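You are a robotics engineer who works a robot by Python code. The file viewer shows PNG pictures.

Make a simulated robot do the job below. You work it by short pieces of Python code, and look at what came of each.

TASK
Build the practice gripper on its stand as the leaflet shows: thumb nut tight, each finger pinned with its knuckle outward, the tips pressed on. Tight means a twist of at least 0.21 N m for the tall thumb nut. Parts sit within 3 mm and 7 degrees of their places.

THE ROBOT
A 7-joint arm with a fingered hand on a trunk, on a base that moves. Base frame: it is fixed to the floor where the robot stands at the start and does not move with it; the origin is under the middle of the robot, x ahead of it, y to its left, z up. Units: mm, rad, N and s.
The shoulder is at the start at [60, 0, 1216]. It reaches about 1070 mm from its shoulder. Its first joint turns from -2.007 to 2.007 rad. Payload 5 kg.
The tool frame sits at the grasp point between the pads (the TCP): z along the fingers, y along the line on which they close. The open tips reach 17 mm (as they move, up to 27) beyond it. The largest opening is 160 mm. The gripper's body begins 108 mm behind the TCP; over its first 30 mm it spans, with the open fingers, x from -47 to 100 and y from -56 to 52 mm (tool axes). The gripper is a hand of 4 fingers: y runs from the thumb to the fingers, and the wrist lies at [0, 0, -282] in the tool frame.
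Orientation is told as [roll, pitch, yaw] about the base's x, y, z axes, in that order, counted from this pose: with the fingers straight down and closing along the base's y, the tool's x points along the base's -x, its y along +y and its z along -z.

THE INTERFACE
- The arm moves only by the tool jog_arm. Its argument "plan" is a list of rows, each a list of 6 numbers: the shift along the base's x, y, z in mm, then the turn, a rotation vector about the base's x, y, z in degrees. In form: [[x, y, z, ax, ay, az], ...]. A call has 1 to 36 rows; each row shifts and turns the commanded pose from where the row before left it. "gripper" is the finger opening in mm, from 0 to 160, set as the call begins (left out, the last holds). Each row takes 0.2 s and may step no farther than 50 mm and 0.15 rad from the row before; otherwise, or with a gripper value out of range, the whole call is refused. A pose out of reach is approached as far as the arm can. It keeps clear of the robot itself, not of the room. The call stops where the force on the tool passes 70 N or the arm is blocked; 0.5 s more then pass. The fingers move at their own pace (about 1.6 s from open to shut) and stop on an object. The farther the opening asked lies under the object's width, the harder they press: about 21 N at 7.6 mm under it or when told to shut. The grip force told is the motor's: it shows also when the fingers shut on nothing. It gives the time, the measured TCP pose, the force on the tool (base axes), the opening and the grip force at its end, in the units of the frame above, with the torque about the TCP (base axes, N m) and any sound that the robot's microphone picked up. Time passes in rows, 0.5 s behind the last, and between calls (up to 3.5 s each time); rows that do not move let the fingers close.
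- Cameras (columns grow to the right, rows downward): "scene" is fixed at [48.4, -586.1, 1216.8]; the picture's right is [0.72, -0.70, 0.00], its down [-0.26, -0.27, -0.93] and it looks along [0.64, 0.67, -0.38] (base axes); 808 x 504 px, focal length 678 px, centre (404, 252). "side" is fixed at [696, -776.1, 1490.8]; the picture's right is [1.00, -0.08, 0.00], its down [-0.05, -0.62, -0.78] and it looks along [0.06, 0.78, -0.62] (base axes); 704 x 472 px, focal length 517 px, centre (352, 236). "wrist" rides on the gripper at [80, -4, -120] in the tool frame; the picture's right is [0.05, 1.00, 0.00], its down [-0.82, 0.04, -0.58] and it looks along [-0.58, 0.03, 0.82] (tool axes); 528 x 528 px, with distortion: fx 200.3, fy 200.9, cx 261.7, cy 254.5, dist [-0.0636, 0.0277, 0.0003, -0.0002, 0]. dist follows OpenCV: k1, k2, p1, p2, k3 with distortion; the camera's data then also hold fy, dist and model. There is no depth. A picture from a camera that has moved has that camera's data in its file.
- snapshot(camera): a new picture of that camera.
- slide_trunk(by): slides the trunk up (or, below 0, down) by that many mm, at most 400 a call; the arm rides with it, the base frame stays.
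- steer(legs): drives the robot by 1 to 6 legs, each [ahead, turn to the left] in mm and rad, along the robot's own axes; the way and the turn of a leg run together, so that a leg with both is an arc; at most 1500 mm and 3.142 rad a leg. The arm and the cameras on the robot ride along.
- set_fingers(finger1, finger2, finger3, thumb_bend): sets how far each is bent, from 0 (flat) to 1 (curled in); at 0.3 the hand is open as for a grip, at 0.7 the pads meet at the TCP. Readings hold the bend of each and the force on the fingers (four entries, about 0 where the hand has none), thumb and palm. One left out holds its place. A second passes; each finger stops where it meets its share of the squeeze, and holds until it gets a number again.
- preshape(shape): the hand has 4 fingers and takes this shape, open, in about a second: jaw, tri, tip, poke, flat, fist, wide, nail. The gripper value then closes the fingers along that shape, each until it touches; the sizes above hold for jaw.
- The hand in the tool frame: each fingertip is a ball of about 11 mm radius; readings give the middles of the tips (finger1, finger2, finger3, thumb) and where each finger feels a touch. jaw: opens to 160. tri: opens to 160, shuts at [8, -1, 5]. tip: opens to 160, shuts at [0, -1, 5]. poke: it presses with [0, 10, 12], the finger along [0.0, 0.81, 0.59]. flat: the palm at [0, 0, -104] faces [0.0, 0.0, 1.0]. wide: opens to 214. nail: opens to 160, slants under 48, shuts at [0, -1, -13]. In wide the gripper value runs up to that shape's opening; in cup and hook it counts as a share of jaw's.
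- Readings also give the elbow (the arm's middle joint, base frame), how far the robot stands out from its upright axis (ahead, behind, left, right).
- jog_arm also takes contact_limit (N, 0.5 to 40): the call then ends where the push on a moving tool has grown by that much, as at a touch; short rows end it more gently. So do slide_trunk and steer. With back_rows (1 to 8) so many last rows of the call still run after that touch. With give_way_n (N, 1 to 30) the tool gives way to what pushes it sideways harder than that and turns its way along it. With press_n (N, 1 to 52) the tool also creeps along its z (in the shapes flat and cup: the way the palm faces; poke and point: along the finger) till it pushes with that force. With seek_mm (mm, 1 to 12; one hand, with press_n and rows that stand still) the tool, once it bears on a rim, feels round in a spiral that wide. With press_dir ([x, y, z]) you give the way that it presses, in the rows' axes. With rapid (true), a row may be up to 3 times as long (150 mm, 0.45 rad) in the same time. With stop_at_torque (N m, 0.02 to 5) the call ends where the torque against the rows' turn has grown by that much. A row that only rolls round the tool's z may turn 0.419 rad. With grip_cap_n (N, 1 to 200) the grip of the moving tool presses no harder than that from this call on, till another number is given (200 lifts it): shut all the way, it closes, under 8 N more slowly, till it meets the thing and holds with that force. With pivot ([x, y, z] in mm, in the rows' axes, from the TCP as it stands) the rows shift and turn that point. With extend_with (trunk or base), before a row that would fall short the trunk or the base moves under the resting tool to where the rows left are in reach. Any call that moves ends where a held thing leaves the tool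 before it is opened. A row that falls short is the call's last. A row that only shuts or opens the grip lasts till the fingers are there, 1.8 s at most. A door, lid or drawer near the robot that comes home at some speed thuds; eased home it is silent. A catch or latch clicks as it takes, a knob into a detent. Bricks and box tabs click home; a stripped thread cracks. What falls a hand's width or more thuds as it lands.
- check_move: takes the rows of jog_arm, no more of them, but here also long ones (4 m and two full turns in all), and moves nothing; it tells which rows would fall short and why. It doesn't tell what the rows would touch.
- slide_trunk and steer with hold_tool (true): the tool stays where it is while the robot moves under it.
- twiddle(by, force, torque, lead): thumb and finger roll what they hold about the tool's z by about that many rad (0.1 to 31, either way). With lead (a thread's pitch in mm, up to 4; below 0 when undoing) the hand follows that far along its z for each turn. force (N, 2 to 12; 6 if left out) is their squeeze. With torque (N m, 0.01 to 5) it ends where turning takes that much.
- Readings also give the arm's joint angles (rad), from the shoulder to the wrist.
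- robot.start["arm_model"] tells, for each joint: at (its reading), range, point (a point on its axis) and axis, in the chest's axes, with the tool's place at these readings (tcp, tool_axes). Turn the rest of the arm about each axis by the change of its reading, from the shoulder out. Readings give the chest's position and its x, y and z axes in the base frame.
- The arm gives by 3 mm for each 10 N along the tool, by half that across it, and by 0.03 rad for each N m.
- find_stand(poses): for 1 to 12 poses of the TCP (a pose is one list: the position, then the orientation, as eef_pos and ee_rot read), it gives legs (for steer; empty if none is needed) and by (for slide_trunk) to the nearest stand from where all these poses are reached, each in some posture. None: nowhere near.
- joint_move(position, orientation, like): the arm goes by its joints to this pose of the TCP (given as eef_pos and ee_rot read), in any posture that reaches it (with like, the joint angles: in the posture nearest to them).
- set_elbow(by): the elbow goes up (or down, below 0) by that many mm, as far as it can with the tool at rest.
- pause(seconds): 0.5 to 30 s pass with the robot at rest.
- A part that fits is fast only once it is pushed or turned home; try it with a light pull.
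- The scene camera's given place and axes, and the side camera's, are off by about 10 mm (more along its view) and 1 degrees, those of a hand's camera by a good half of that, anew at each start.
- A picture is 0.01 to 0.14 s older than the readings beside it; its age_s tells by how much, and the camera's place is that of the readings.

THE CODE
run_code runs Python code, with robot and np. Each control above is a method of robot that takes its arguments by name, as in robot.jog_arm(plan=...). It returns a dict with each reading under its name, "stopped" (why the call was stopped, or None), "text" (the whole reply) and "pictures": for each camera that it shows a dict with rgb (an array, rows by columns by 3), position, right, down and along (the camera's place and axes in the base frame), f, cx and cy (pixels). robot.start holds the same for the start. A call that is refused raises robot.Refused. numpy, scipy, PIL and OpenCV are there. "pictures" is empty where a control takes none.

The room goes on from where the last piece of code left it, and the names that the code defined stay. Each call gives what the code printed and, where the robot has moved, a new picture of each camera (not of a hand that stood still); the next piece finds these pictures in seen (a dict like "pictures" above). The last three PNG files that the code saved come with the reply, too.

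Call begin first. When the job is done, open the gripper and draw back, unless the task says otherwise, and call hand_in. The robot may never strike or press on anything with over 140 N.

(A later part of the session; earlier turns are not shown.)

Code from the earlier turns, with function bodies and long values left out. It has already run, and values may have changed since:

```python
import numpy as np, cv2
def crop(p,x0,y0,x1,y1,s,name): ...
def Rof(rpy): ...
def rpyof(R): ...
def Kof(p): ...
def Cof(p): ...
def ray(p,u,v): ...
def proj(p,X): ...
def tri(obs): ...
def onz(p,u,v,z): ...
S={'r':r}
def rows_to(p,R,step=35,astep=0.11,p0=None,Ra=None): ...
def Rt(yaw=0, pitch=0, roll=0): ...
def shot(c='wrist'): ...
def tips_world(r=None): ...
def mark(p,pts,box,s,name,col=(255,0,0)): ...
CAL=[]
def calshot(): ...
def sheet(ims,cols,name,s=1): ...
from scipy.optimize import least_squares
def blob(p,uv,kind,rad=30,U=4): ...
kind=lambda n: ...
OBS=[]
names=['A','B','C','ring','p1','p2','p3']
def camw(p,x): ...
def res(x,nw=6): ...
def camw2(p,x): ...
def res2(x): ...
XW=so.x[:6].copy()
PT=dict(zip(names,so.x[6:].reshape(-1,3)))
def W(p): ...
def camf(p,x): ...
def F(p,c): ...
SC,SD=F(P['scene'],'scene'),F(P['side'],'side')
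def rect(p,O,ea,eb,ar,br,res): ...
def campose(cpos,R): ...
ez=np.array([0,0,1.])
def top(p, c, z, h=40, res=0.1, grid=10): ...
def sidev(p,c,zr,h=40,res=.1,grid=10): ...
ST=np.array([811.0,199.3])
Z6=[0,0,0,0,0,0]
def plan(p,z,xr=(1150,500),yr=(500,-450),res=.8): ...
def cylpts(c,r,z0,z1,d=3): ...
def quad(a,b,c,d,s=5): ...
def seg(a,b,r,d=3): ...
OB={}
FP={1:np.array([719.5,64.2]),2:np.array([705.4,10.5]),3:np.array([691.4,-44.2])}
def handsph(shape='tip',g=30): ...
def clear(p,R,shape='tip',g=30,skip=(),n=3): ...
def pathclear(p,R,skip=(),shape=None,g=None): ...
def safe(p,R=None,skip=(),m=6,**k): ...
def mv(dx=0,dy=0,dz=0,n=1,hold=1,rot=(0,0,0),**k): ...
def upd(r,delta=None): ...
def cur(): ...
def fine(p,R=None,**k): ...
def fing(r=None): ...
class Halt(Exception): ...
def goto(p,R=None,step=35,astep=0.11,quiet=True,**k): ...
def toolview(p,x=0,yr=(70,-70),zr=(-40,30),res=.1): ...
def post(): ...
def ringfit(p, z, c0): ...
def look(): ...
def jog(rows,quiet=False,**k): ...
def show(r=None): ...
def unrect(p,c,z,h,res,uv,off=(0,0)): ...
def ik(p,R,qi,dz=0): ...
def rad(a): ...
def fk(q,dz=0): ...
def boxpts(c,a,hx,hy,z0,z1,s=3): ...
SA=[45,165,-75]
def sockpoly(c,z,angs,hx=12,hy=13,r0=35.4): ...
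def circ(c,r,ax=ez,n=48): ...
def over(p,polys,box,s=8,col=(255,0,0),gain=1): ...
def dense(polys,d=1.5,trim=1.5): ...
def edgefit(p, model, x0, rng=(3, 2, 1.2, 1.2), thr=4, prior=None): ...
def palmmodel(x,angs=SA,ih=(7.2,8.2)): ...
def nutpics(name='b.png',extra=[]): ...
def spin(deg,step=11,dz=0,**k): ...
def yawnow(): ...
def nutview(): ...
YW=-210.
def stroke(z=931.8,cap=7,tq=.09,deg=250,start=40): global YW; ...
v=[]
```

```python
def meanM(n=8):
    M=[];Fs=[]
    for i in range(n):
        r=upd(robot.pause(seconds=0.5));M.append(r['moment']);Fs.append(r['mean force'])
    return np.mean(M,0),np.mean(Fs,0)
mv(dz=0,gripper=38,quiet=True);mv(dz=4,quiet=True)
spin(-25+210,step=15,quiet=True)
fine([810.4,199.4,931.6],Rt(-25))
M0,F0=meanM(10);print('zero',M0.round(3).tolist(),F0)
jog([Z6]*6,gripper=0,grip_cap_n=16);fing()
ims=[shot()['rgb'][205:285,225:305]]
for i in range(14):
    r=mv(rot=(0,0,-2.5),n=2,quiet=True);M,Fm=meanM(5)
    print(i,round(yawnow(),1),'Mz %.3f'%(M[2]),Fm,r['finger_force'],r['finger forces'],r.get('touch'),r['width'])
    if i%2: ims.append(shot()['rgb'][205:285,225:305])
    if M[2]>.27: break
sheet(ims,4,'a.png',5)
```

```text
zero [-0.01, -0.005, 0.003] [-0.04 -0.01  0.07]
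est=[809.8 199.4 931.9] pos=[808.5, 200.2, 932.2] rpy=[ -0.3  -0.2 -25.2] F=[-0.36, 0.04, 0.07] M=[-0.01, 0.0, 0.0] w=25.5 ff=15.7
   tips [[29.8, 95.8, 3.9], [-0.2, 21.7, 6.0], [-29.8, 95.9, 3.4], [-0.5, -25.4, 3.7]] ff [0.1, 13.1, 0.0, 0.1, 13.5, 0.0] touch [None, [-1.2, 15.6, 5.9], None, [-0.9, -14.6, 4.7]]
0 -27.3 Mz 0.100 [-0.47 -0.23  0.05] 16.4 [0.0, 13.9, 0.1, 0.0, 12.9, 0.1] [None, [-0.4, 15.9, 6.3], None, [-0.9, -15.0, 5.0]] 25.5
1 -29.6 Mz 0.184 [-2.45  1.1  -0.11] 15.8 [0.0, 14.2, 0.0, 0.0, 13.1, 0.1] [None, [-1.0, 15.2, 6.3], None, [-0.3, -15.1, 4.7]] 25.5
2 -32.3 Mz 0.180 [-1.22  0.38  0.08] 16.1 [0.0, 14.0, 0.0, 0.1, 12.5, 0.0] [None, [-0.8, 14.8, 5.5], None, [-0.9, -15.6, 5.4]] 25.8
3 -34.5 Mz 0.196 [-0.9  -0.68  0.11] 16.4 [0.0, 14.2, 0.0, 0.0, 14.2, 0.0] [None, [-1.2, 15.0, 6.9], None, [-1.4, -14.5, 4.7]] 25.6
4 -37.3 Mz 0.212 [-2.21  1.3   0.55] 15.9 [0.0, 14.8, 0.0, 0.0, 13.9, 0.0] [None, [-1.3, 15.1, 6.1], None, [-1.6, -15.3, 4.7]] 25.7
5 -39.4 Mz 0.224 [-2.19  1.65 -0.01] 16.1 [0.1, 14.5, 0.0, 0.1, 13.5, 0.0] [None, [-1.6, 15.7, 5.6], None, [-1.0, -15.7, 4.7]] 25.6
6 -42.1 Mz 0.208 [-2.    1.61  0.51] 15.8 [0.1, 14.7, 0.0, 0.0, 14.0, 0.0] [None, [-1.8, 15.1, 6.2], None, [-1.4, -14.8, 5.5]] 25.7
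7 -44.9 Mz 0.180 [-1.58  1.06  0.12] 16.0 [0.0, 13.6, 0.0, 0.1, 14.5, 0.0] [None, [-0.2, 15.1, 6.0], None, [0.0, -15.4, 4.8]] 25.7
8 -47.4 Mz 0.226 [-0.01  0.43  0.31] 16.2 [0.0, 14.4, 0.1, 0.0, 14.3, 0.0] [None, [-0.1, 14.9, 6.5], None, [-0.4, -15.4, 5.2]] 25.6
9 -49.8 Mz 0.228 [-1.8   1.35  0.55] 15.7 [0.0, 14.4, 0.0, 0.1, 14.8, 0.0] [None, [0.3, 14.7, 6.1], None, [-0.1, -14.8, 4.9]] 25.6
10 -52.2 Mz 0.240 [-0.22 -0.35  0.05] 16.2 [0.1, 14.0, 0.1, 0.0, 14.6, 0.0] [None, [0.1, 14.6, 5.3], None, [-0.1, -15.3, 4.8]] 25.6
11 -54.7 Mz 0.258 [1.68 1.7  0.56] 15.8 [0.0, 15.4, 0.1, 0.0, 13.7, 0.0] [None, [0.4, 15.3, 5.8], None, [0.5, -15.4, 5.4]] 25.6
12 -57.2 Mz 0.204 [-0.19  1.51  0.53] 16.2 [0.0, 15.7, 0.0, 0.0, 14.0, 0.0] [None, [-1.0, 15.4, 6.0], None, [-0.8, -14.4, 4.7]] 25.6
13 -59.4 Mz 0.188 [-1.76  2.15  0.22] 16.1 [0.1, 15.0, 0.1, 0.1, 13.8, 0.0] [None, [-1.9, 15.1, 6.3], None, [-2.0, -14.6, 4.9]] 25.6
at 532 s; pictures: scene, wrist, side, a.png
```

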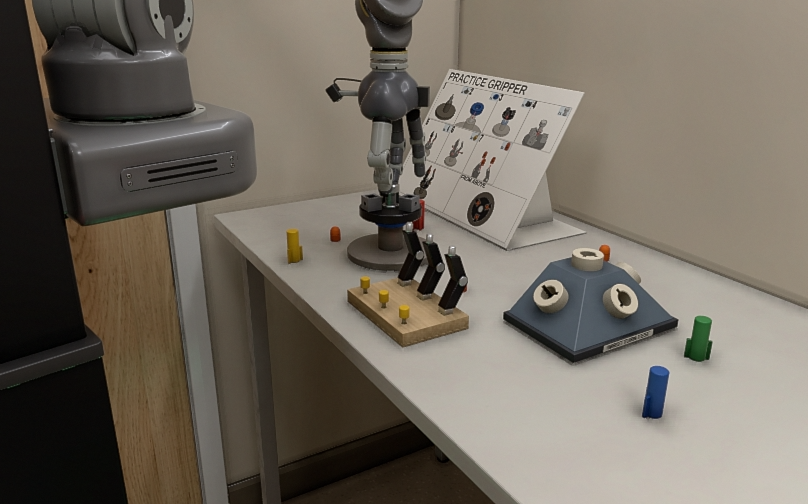

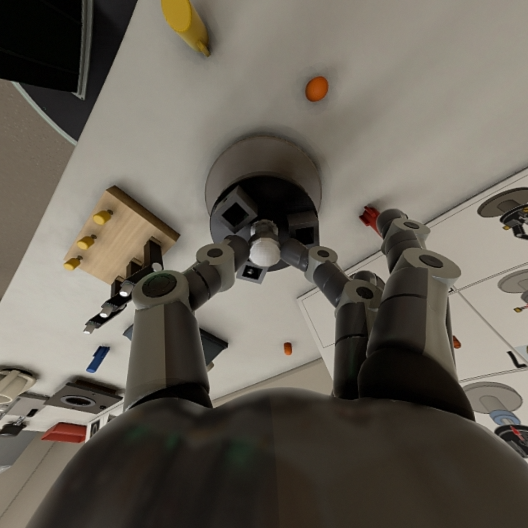

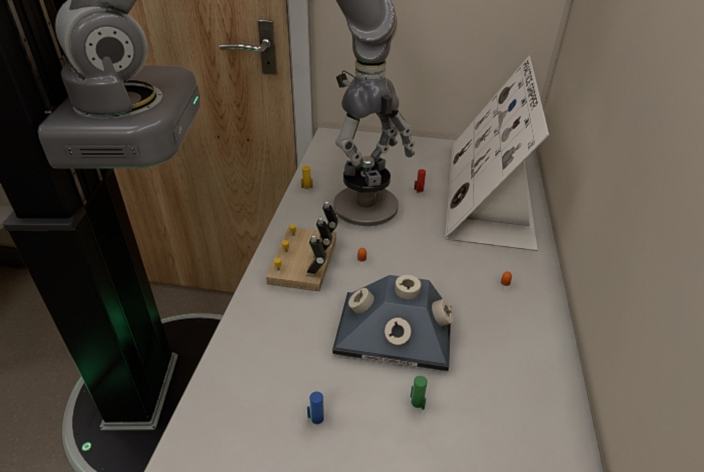

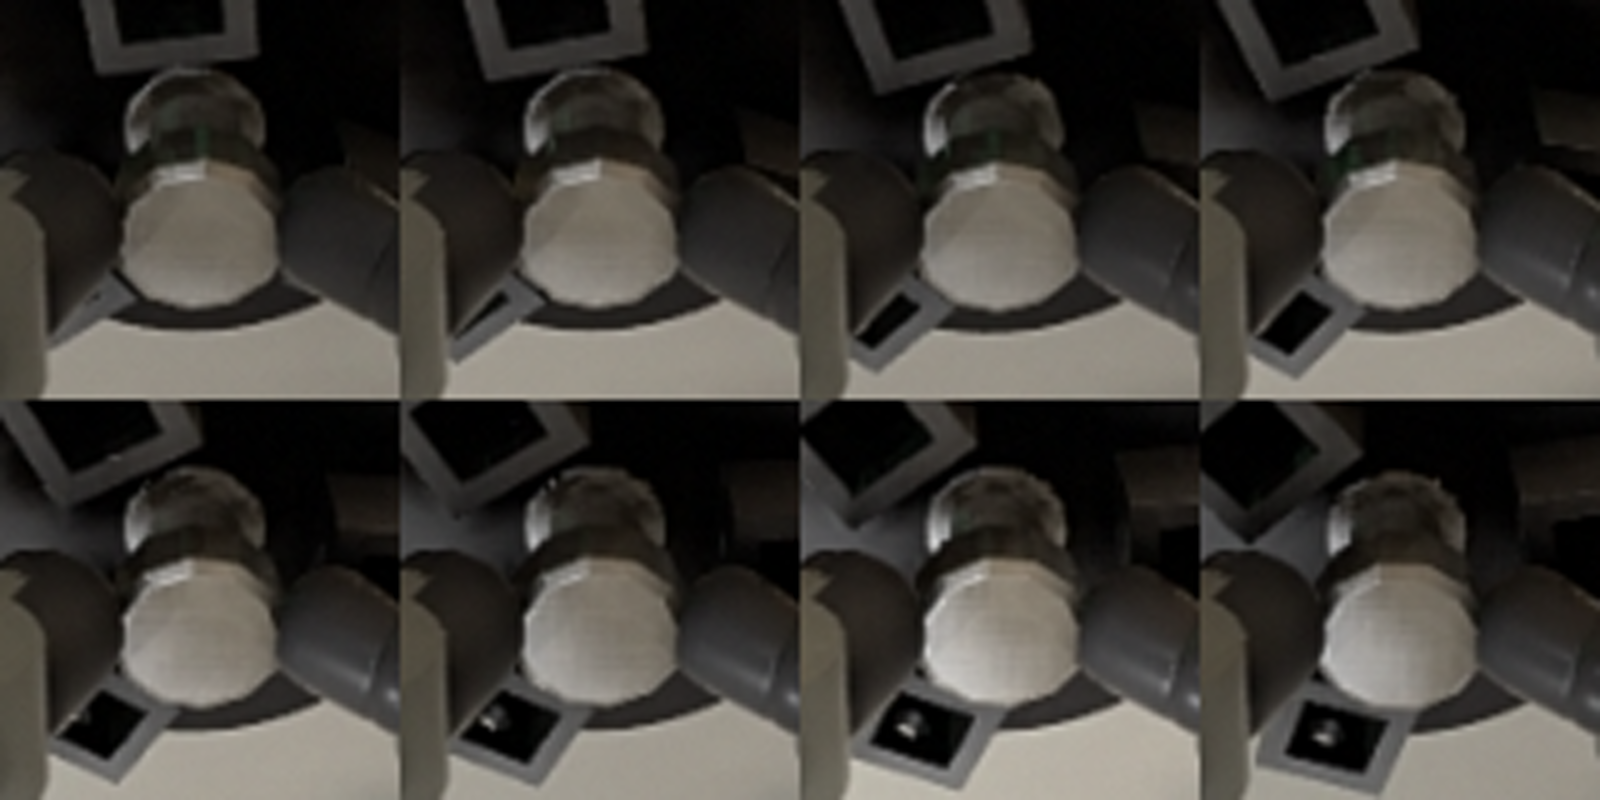

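```python
print(edgefit(W(shot()),palmmodel,[*ST,914.5,0]))
jog([Z6]*3,gripper=0,grip_cap_n=20)
ims=[shot()['rgb'][205:285,225:305]];last=0
for i in range(12):
    r=mv(rot=(0,0,-4),n=3,quiet=True);M,Fm=meanM(6)
    print(i,round(yawnow(),1),'Mz %.3f'%(M[2]),Fm,r['finger_force'],r['finger forces'],r.get('touch'),r['width'])
    ims.append(shot()['rgb'][205:285,225:305])
    if M[2]>.285 and last>.27: break
    last=M[2]
print(edgefit(W(shot()),palmmodel,[*ST,914.5,0]))
sheet(ims,5,'a.png',4)
```

```text
(array([809.87, 198.92, 914.03,  -0.94]), 144, 0.18904407468293438)
est=[809.7 199.7 931.9] pos=[809.2, 201.3, 931.6] rpy=[ -0.3  -0.1 -59.4] F=[-1.9, 2.06, 0.38] M=[-0.01, 0.0, 0.18] w=25.8 ff=20.1
0 -63.4 Mz 0.273 [-1.62  4.29  0.39] 20.1 [0.1, 19.5, 0.1, 0.1, 16.3, 0.0] [None, [-1.0, 15.4, 5.8], None, [-0.5, -14.0, 4.8]] 25.8
1 -67.7 Mz 0.278 [-1.77  5.04  0.13] 19.7 [0.1, 19.6, 0.0, 0.0, 16.6, 0.0] [None, [-1.7, 15.4, 5.6], None, [-0.8, -13.7, 4.9]] 25.8
2 -71.6 Mz 0.288 [-1.69  3.86  0.02] 20.3 [0.0, 19.4, 0.0, 0.0, 17.1, 0.0] [None, [-1.8, 14.5, 5.9], None, [-1.1, -14.7, 4.7]] 25.7
(array([809.93, 198.23, 913.98,  -1.05]), 160, 0.10799776593246997)
at 544 s; pictures: scene, wrist, side, a.png
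```

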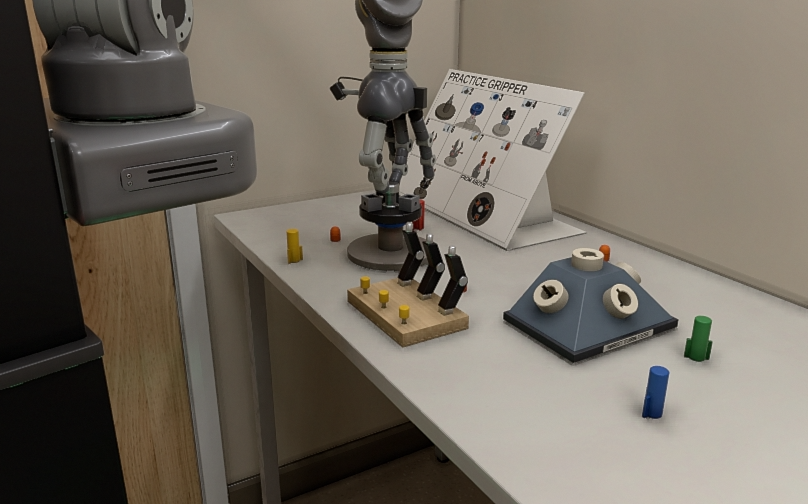

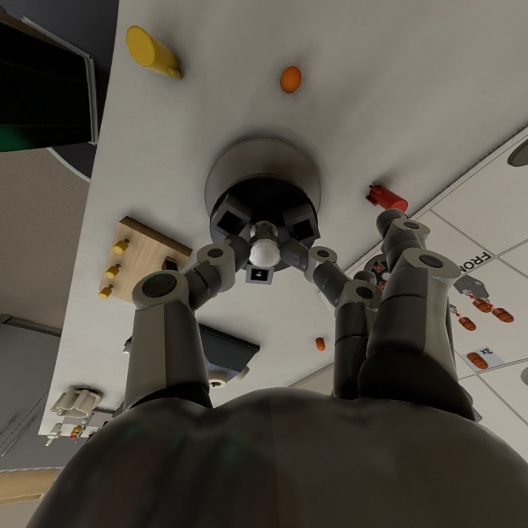

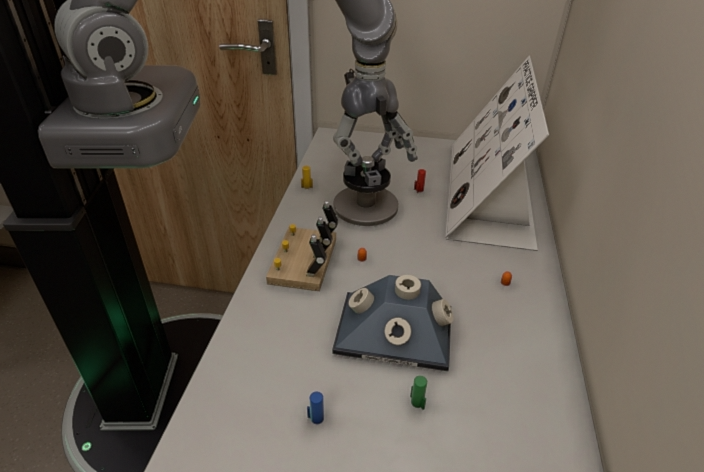

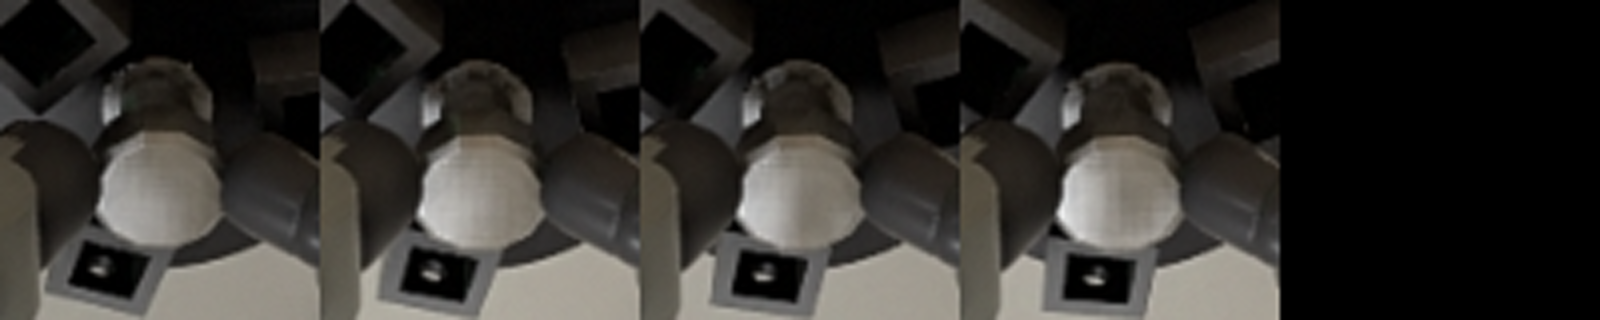

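```python
mv(rot=(0,0,1.0),quiet=True)
jog([Z6]*3,gripper=40);mv(dz=30,n=4)
OB['palmS']=np.vstack([cylpts(ST,52.5,873,889)]+[boxpts(np.r_[ST,0]+35.4*rad(a),a,12,13,889,914) for a in SA]+[cylpts(ST,15,889,929)])
def dither(n=4):
    # a fresh pose reading comes only after a move: average some
    for i in range(n):
        mv(dz=(1.5 if i%2==0 else -1.5),hold=1,quiet=True)
BV=[]
for pos,o in [([811,199,965],(-75,0)),([811,199,965],(-135,0)),([811,199,965],(-195,0)),([811,199,965],(-15,0)),([811,199,965],(45,0)),([800,190,960],(45,35)),([800,205,960],(-15,35)),([811,199,970],(-15,-25)),([805,215,960],(-75,35))]:
    safe(pos,Rt(*o));dither();BV.append(calshot()['wrist'])
    print(o,edgefit(W(BV[-1]),palmmodel,[810.5,199,914,-1]))
safe([740,40,980],Rt(-15))
FV=[]
for pos,o in [([705,10,950],(-15,0)),([790,-12,945],(-15,0)),([705,30,950],(-105,30)),([705,10,950],(60,10))]:
    safe(pos,Rt(*o));dither();FV.append(calshot()['wrist'])
sheet([q['rgb'][40:340,110:410] for q in FV],2,'a.png',2.6)
```

```text
est=[809.5 200.1 932. ] pos=[809.1, 201.8, 931.7] rpy=[  0.1  -0.1 -70.7] F=[0.04, 0.15, 0.35] M=[0.0, 0.02, -0.01] w=40.9 ff=0.0
est=[809.3 200.1 962. ] pos=[808.2, 200.1, 961.9] rpy=[  0.   -0.1 -71. ] F=[0.1, 0.1, 0.2] M=[-0.01, -0.04, 0.0] w=40.9 ff=0.0
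(-75, 0) (array([810.33, 200.1 , 914.54,  -0.88]), 244, 0.1057947276459252)
(-135, 0) (array([810.99, 199.24, 913.92,  -0.81]), 220, 0.10098427167658318)
(-195, 0) (array([812.6 , 198.23, 915.23,  -0.69]), 241, 0.10383042499586911)
(-15, 0) (array([810.16, 199.27, 913.45,  -0.84]), 220, 0.10475880321477665)
(45, 0) (array([810.31, 197.12, 914.39,  -0.83]), 238, 0.10220268254683636)
(45, 35) (array([810.24, 197.41, 912.28,  -0.71]), 151, 0.196490261855569)
   >> ['out of reach, approached as far as the arm can: row 4 (row 4: joint 4 at its end (1 is at the shoulder); short by 2.0 mm and 0.052 rad)']
(-15, 35) (array([808.72, 197.75, 913.13,  -1.04]), 199, 0.19809893915653984)
(-15, -25) (array([810.56, 198.39, 915.12,  -0.91]), 194, 0.10338238664502106)
(-75, 35) (array([810.2 , 199.58, 911.92,  -0.78]), 199, 0.11375546153711619)
   >> ['out of reach, approached as far as the arm can: row 10 (row 10: joint 4 at its end (1 is at the shoulder); short by 2.0 mm and 0.052 rad)']
at 620 s; pictures: scene, wrist, side, a.png
```

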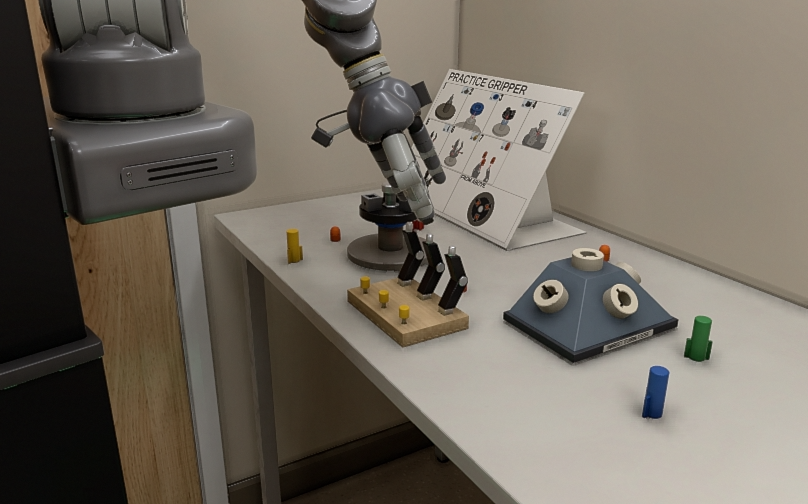

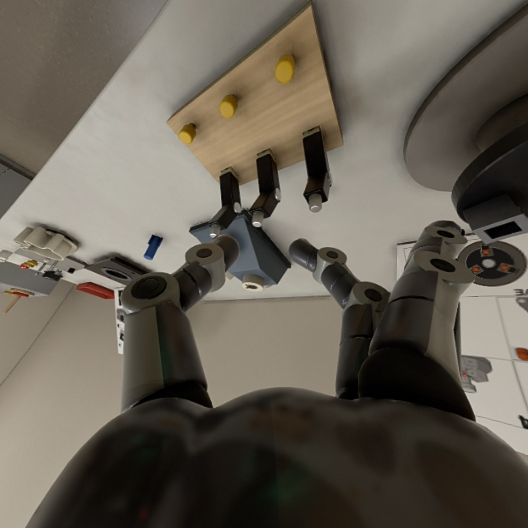

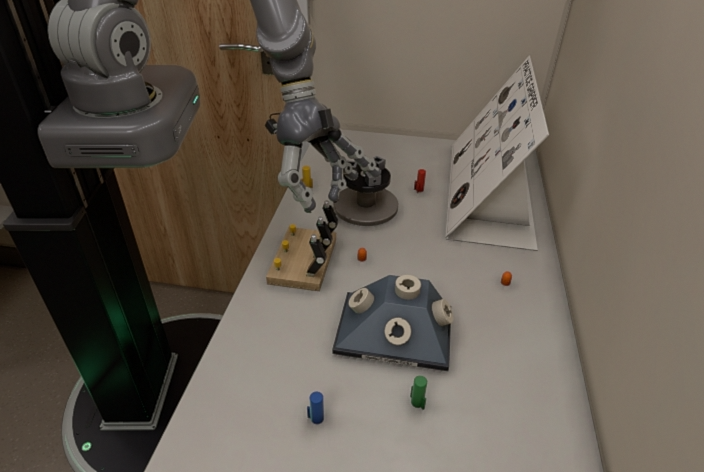

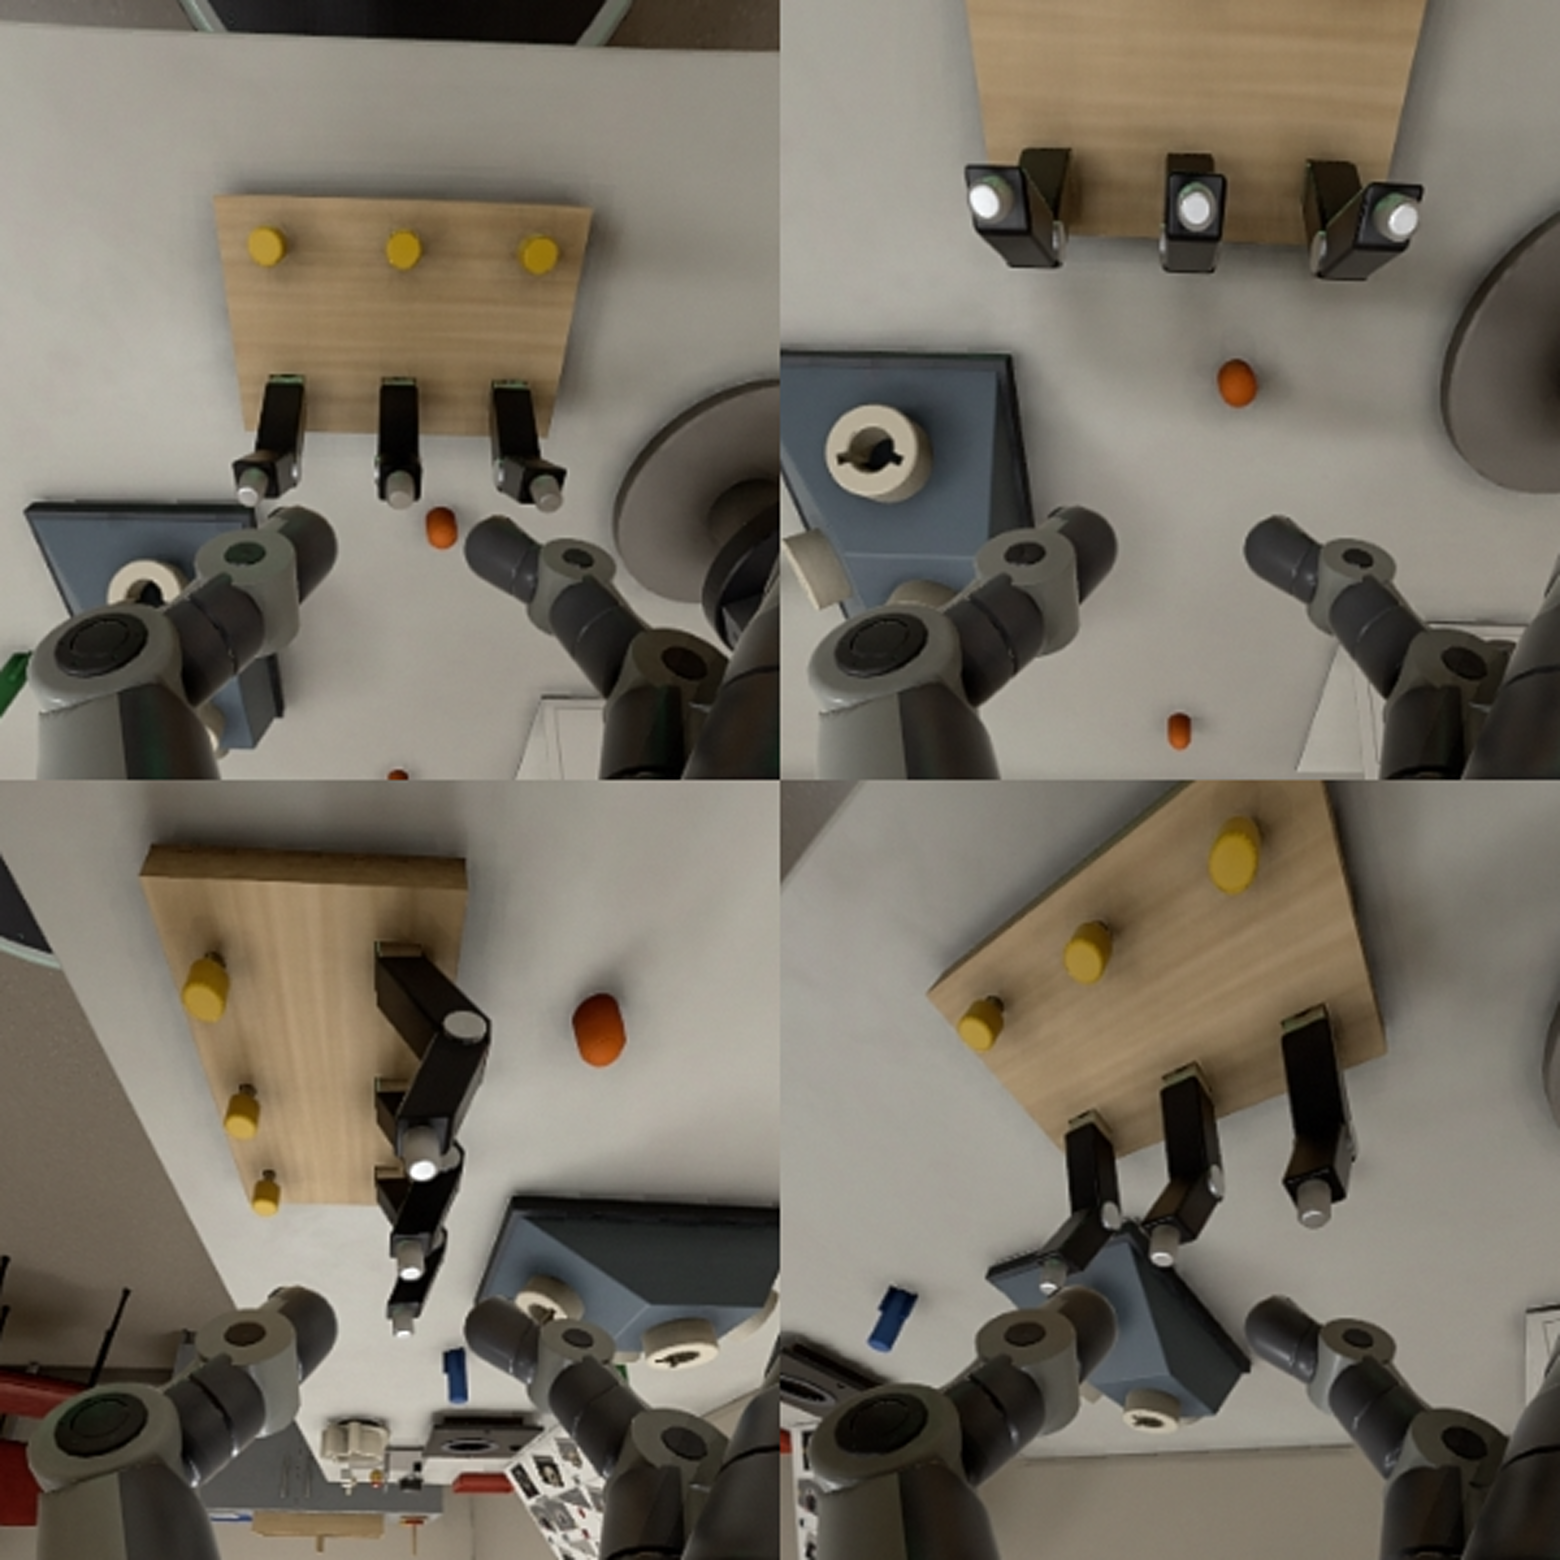

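```python
_jog=jog
def jog(rows,quiet=False,**k):
    r=_jog(rows,quiet,**k)
    if 'out of reach' in r['text']: upd(r,'reset');raise Halt('out of reach')
    return r
upd(S['r'],'reset')
mv(dz=30,n=3,quiet=True)
r=robot.slide_trunk(by=90,hold_tool=True);upd(r,'reset');show();post()
# correspondences from each fitted view
def palmmodel(x,angs=None,ih=(7.2,8.2),r0=35.4,oh=(12,13)):
    c=x[:2];a=[q+x[3] for q in (angs or SA)]
    X1,T1=dense(sockpoly(c,x[2],a,*oh,r0));X2,T2=dense(sockpoly(c,x[2],a,*ih,r0))
    return np.vstack([X1,X2]),np.vstack([T1,T2]),np.r_[np.ones(len(X1)),-np.ones(len(X2))]
COR=[]
for q in BV:
    x,n,e=edgefit(W(q),palmmodel,[810.5,199,914,-1])
    X=np.vstack([s[:4] for s in sockpoly(x,x[2],[a+x[3] for a in SA])]);COR.append(proj(W(q),X))
def resj(x):
    xw=x[:6];pl=x[6:11];X=x[11:11+21].reshape(-1,3);dp=x[32:].reshape(-1,3)
    o=[];Xp=np.vstack([s[:4] for s in sockpoly(pl,pl[2],[a+pl[3] for a in SA],12*pl[4],13*pl[4],35.4*pl[4])])
    for i,(q,uv) in enumerate(zip(BV,COR)):
        c=camw(q,xw);c['position']=c['position']+dp[i];o.append(((proj(c,Xp)-uv)/.35).ravel());o.append(dp[i]/.45)
    cs=[]
    for i,d in enumerate(CAL[:12]):
        c=camw(d['wrist'],xw);c['position']=c['position']+dp[len(BV)+i];cs.append(c);o.append(dp[len(BV)+i]/.8)
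    o.append(np.concatenate([(proj(cs[i],X[names.index(n)])[0]-q)/.35 for i,n,q in OBS]))
    return np.concatenate(o)
x0=np.r_[XW,810.5,199,914,-1,1,np.array([PT[n] for n in names]).ravel(),np.zeros(3*(len(BV)+12))]
sj=least_squares(resj,x0,x_scale='jac',loss='soft_l1')
print(XW[:3],np.degrees(XW[3:]));print(sj.x[:3],np.degrees(sj.x[3:6]),sj.x[6:11].round(3).tolist(),np.std(sj.fun));print(sj.x[11:32].reshape(-1,3));print(sj.x[32:].reshape(-1,3)[:9])
```

```text
est=[705.5  23.1 976.9] pos=[705.5, 23.1, 976.9] rpy=[ -8.9 -23.6 -43.7] F=[-0.6, -0.4, 0.2] M=[0.0, 0.01, 0.0] w=40.8 ff=0.2
  q [-0.808, 0.653, -0.71, 2.539, 0.412, -0.051, -0.983] elbow [562.3, 273.9, 1588.9] chest z 1301.1
[12.8  -3.12 -7.46] [-0.56  0.12  0.67]
[12.85 -3.27 -7.48] [-0.62  0.19  0.63] [810.965, 198.512, 911.917, -0.771, 1.013] 0.3741417782027326
[[ 791.59  324.45  810.68]
 [ 785.89   18.33  810.01]
 [1057.85  -69.52  810.24]
 [ 949.84   -0.05  805.61]
 [ 646.82   81.64  834.41]
 [ 633.25   28.18  835.21]
 [ 619.74  -25.09  834.74]]
[[ 0.1  -0.27 -0.17]
 [ 0.67  0.21 -0.04]
 [-0.15  0.08 -0.62]
 [-0.28 -0.62  0.24]
 [-0.16  0.32 -0.13]
 [-0.32 -0.11  0.45]
 [ 0.4  -0.22 -0.01]
 [-0.19  0.07 -0.26]
 [ 0.22  0.41  0.78]]
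at 623 s; pictures: scene, wrist, side
```

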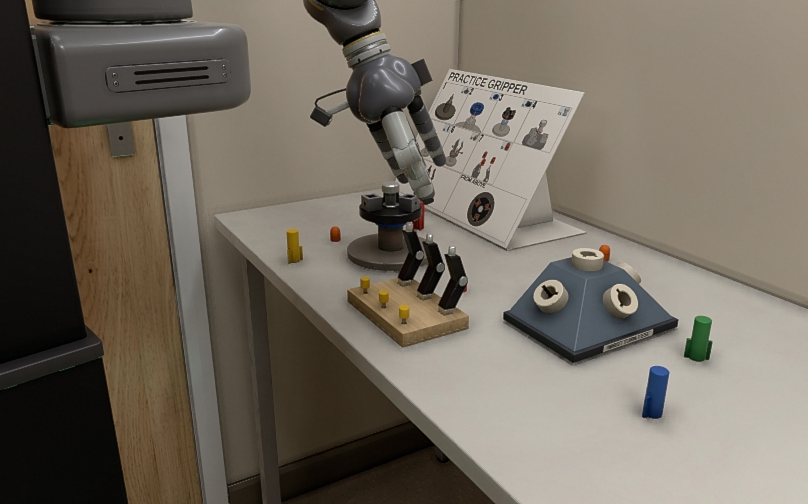

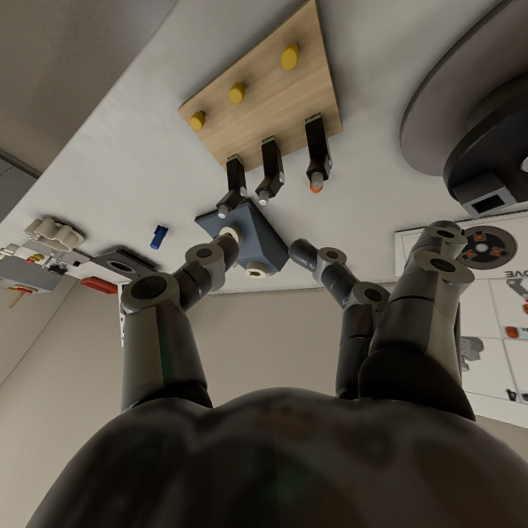

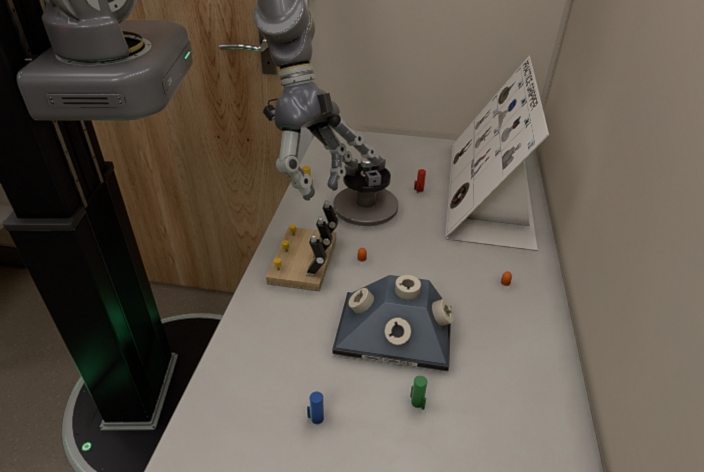

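```python
XW=sj.x[:6].copy();PT.update(dict(zip(names,sj.x[11:32].reshape(-1,3))))
PC=np.array([811.0,198.5,911.9,-.77]);SA=[45,165,-75]
_pm=palmmodel
def palmmodel(x): return _pm(x,SA,(7.3,8.3),35.87,(12.15,13.15))
FW=[W(q) for q in FV]
def uvs(uv,k): return (110+((uv[0]-780*(k%2))+.5)/2.6-.5,40+((uv[1]-780*(k//2))+.5)/2.6-.5)
tops={3:[(248,494),(984,201),(403,1331),(1049,1284)],2:[(398,495),(1194,209),(409,1273),(1162,1256)],1:[(548,499),(1404,220),(423,1170),(1312,1217)]}
for i in tops: print(i,*tri([(FW[k],*uvs(tops[i][k],k)) for k in range(4)]))
def plane(p,c,u,ur,zr,res=.1,grid=5,gain=1.):
    im=(rect(p,np.r_[c[:2],0],u,ez,ur,(zr[1],zr[0]),res)*float(gain)).clip(0,255).astype(np.uint8)
    for g in np.arange(np.ceil(ur[0]/grid)*grid,ur[1],grid):
        for z in np.arange(np.ceil(zr[0]/grid)*grid,zr[1],grid):
            cv2.drawMarker(im,(int(round((g-ur[0])/res)),int(round((zr[1]-z)/res))),(255,0,0) if g else (0,255,0),cv2.MARKER_CROSS,5,1)
    for z in np.arange(np.ceil(zr[0]/10)*10,zr[1],10): cv2.putText(im,str(int(z)),(2,int((zr[1]-z)/res)-3),0,.45,(255,255,0),1)
    return im
ud=rad(-14.3);vd=rad(75.7)
sheet([plane(SC,np.r_[FP[3],0]-8*vd,ud,(-20,35),(810,925),.11,gain=1.6),plane(SD,np.r_[FP[3],0]-8*vd,ud,(-20,35),(810,925),.11,gain=1.6),plane(FW[2],np.r_[FP[1],0]+8*vd,ud,(-20,35),(810,925),.11,gain=1.6)],3,'a.png')
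sheet([top(FW[1],FP[i],902,25,.1,5) for i in (1,2,3)]+[top(FW[0],FP[i],816,25,.1,5) for i in (1,2,3)],3,'b.png')
```

```text
3 [690.54 -44.42 911.28] [0.64 0.53 0.42 0.88]
2 [703.96   8.98 912.57] [0.39 0.94 0.81 0.61]
1 [717.81  62.33 913.01] [0.53 1.09 0.55 0.7 ]
at 623 s; pictures: a.png, b.png
```

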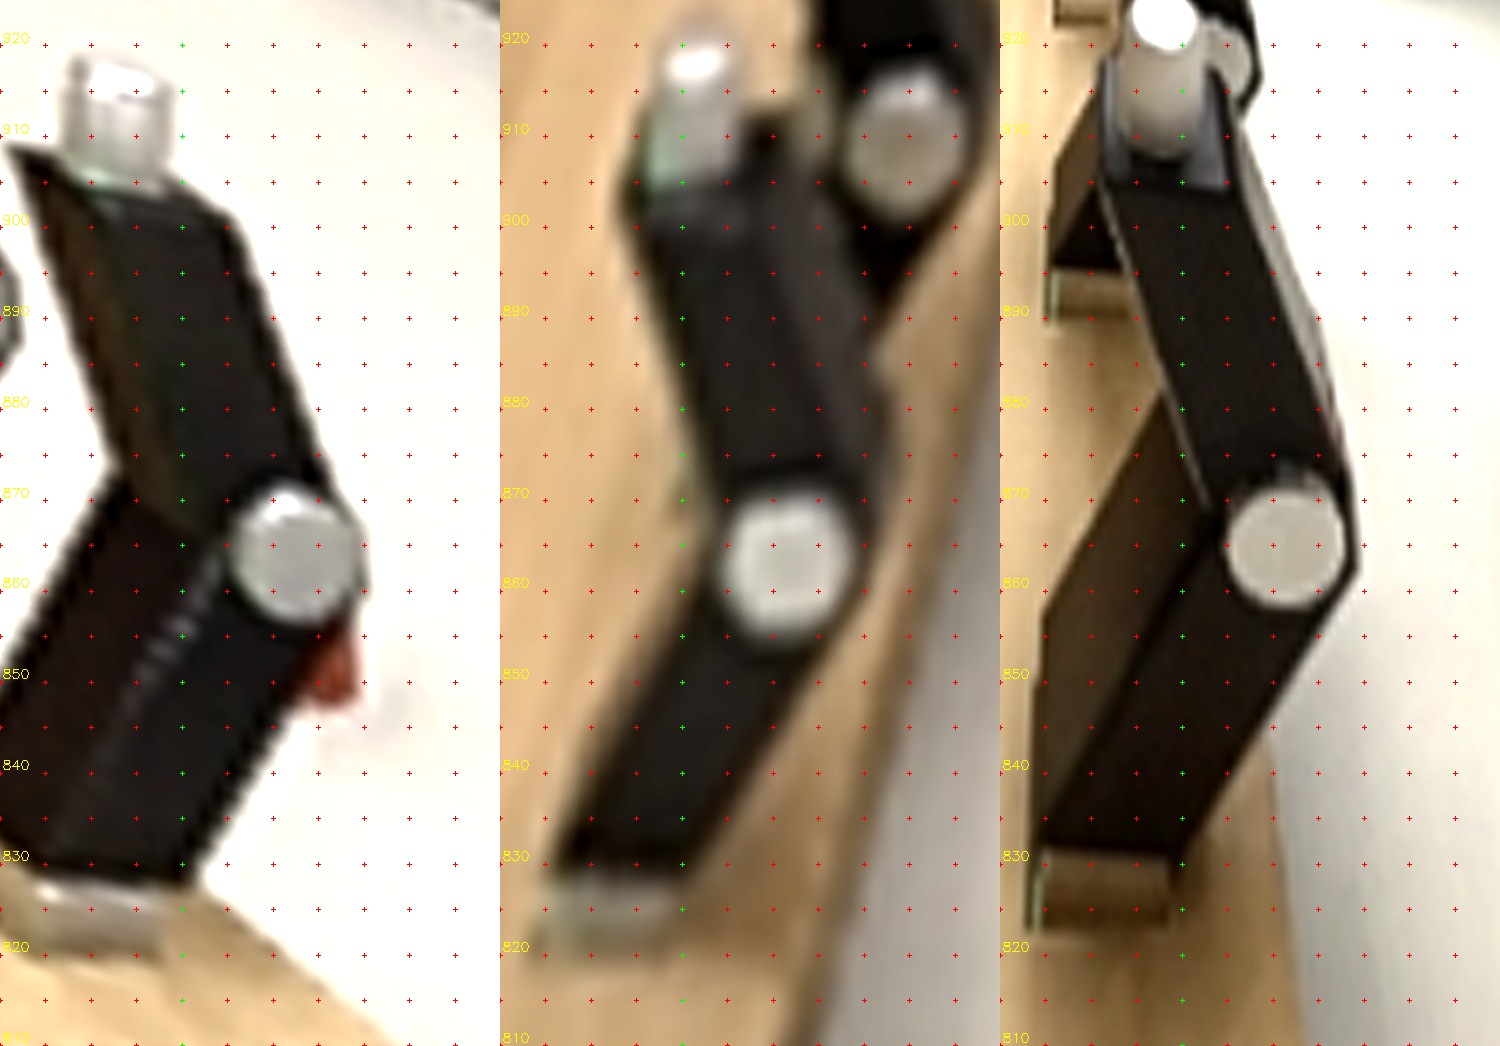

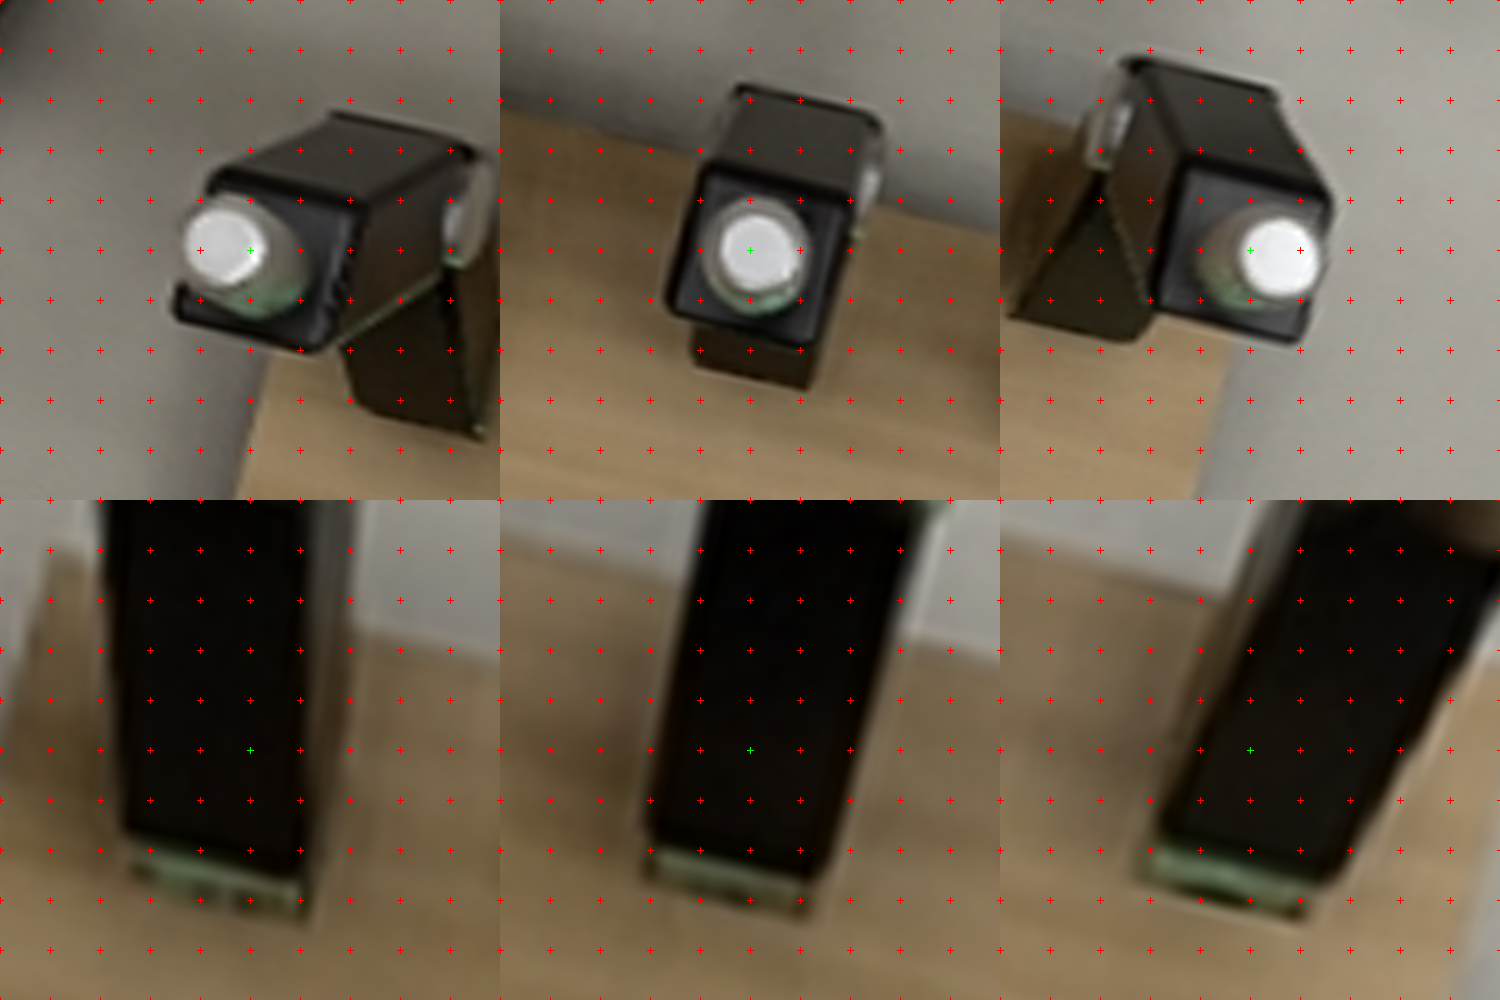

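```python
FP={1:np.array([717.8,62.3,912.5]),2:np.array([704.1,9.0,912.5]),3:np.array([690.5,-44.4,912.5])}
def fingerpts(top,e,a):
    t=np.cross(a,e);o=[]
    for (e0,a0),(e1,a1) in [((0,-10.5),(17.1,-48.3)),((17.1,-48.3),(0,-84.5))]:
        for s in np.linspace(0,1,14):
            c=top+e*(e0+s*(e1-e0))+a*(a0+s*(a1-a0))
            for de in(-7.5,0,7.5):
                for dt in(-8,0,8): o.append(c+de*e+dt*t)
    return np.vstack([o,seg(top-10*a,top-1*a,5,2)])
lean=np.radians(4.5);aR=np.sin(lean)*ud+np.cos(lean)*ez;eR=np.cos(lean)*ud-np.sin(lean)*ez
for i in FP: OB[f'f{i}']=fingerpts(FP[i],eR,aR)
OB['rack']=quad([598,-46,820],[699,-70,820],[740,90,820],[640,114,820])
def handsph(shape='tip',g=30):
    h=g/2;o=[]
    def chain(ps,x):
        for (y0,z0,r0),(y1,z1,r1) in zip(ps[:-1],ps[1:]):
            for t in np.linspace(0,1,7): o.append([x,y0+t*(y1-y0),z0+t*(z1-z0),r0+t*(r1-r0)])
    chain([(-h-12.5,4,12.5),(-h-27,-16,14),(-66-h*.35,-53,17),(-45,-110,17)],0)
    act=[(h+10.3,6,10.5),(h+28.5,-12.5,11),(47+h*.45,-55,13),(38,-110,13)];ext=[(124,-14,12),(105,-30,13),(77,-60,13),(38,-110,13)]
    half=[(95,4,12),(88,-20,13),(70,-58,13),(38,-110,13)]
    chain(act,0)
    for x,on in((30,shape in('jaw','tri')),(-30,shape=='jaw')):
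        if on: chain(act,x)
        else: chain(ext,x);chain(half,x)
    for x in(-15,15):
        for y in(-25,25): o.append([x,y,-138,38])
    o+= [[96,-6,-132,24],[70,-4,-140,16],[-60,0,-145,22]]
    for z in(-180,-210,-240): o.append([0,0,z,38])
    o+=[[0,0,-275,60],[0,0,-310,60]]
    return np.array(o)
PIN=np.array([0,-.3,5.])   # pinch point in the tool frame
ROLL=3.1
def fgrasp(i):
    R=Rt(-14.3,-4.5,ROLL);c=FP[i]+4.3*eR-20*aR;return c-R@PIN,R
g,Rg=fgrasp(3);print(g,clear(g,Rg,'tip',22,skip=('f3',)))
safe([720,0,990],Rt(-14.3),gripper=22);post()
safe(g+40*aR,Rg);dither();fine(g+36*aR,Rg);post();show()
p=W(shot());sheet([top(p,FP[3],912.5,30,.1,5),top(p,FP[3],902,30,.1,5)],2,'a.png')
```

```text
[693.52 -45.14 897.22] [(0.9, 'f2', (0, 39, -12)), (7.9, 'f1', (30, 95, 4)), (59.5, 'p1', (30, 95, 4))]
  q [0.283, 0.471, 0.028, 2.325, -0.122, 0.398, -1.714] elbow [555.1, 46.5, 1630.2] chest z 1304.4
  q [0.449, 0.654, 0.042, 2.244, -0.08, 0.386, -1.904] elbow [592.0, -13.5, 1588.1] chest z 1302.9
est=[696.2 -45.9 933.4] pos=[696.1, -46.0, 934.1] rpy=[  2.8   4.7 -14. ] F=[-0.8, -0.5, 0.2] M=[0.0, -0.01, 0.02] w=22.2 ff=0.1
at 629 s; pictures: scene, wrist, side, a.png
```

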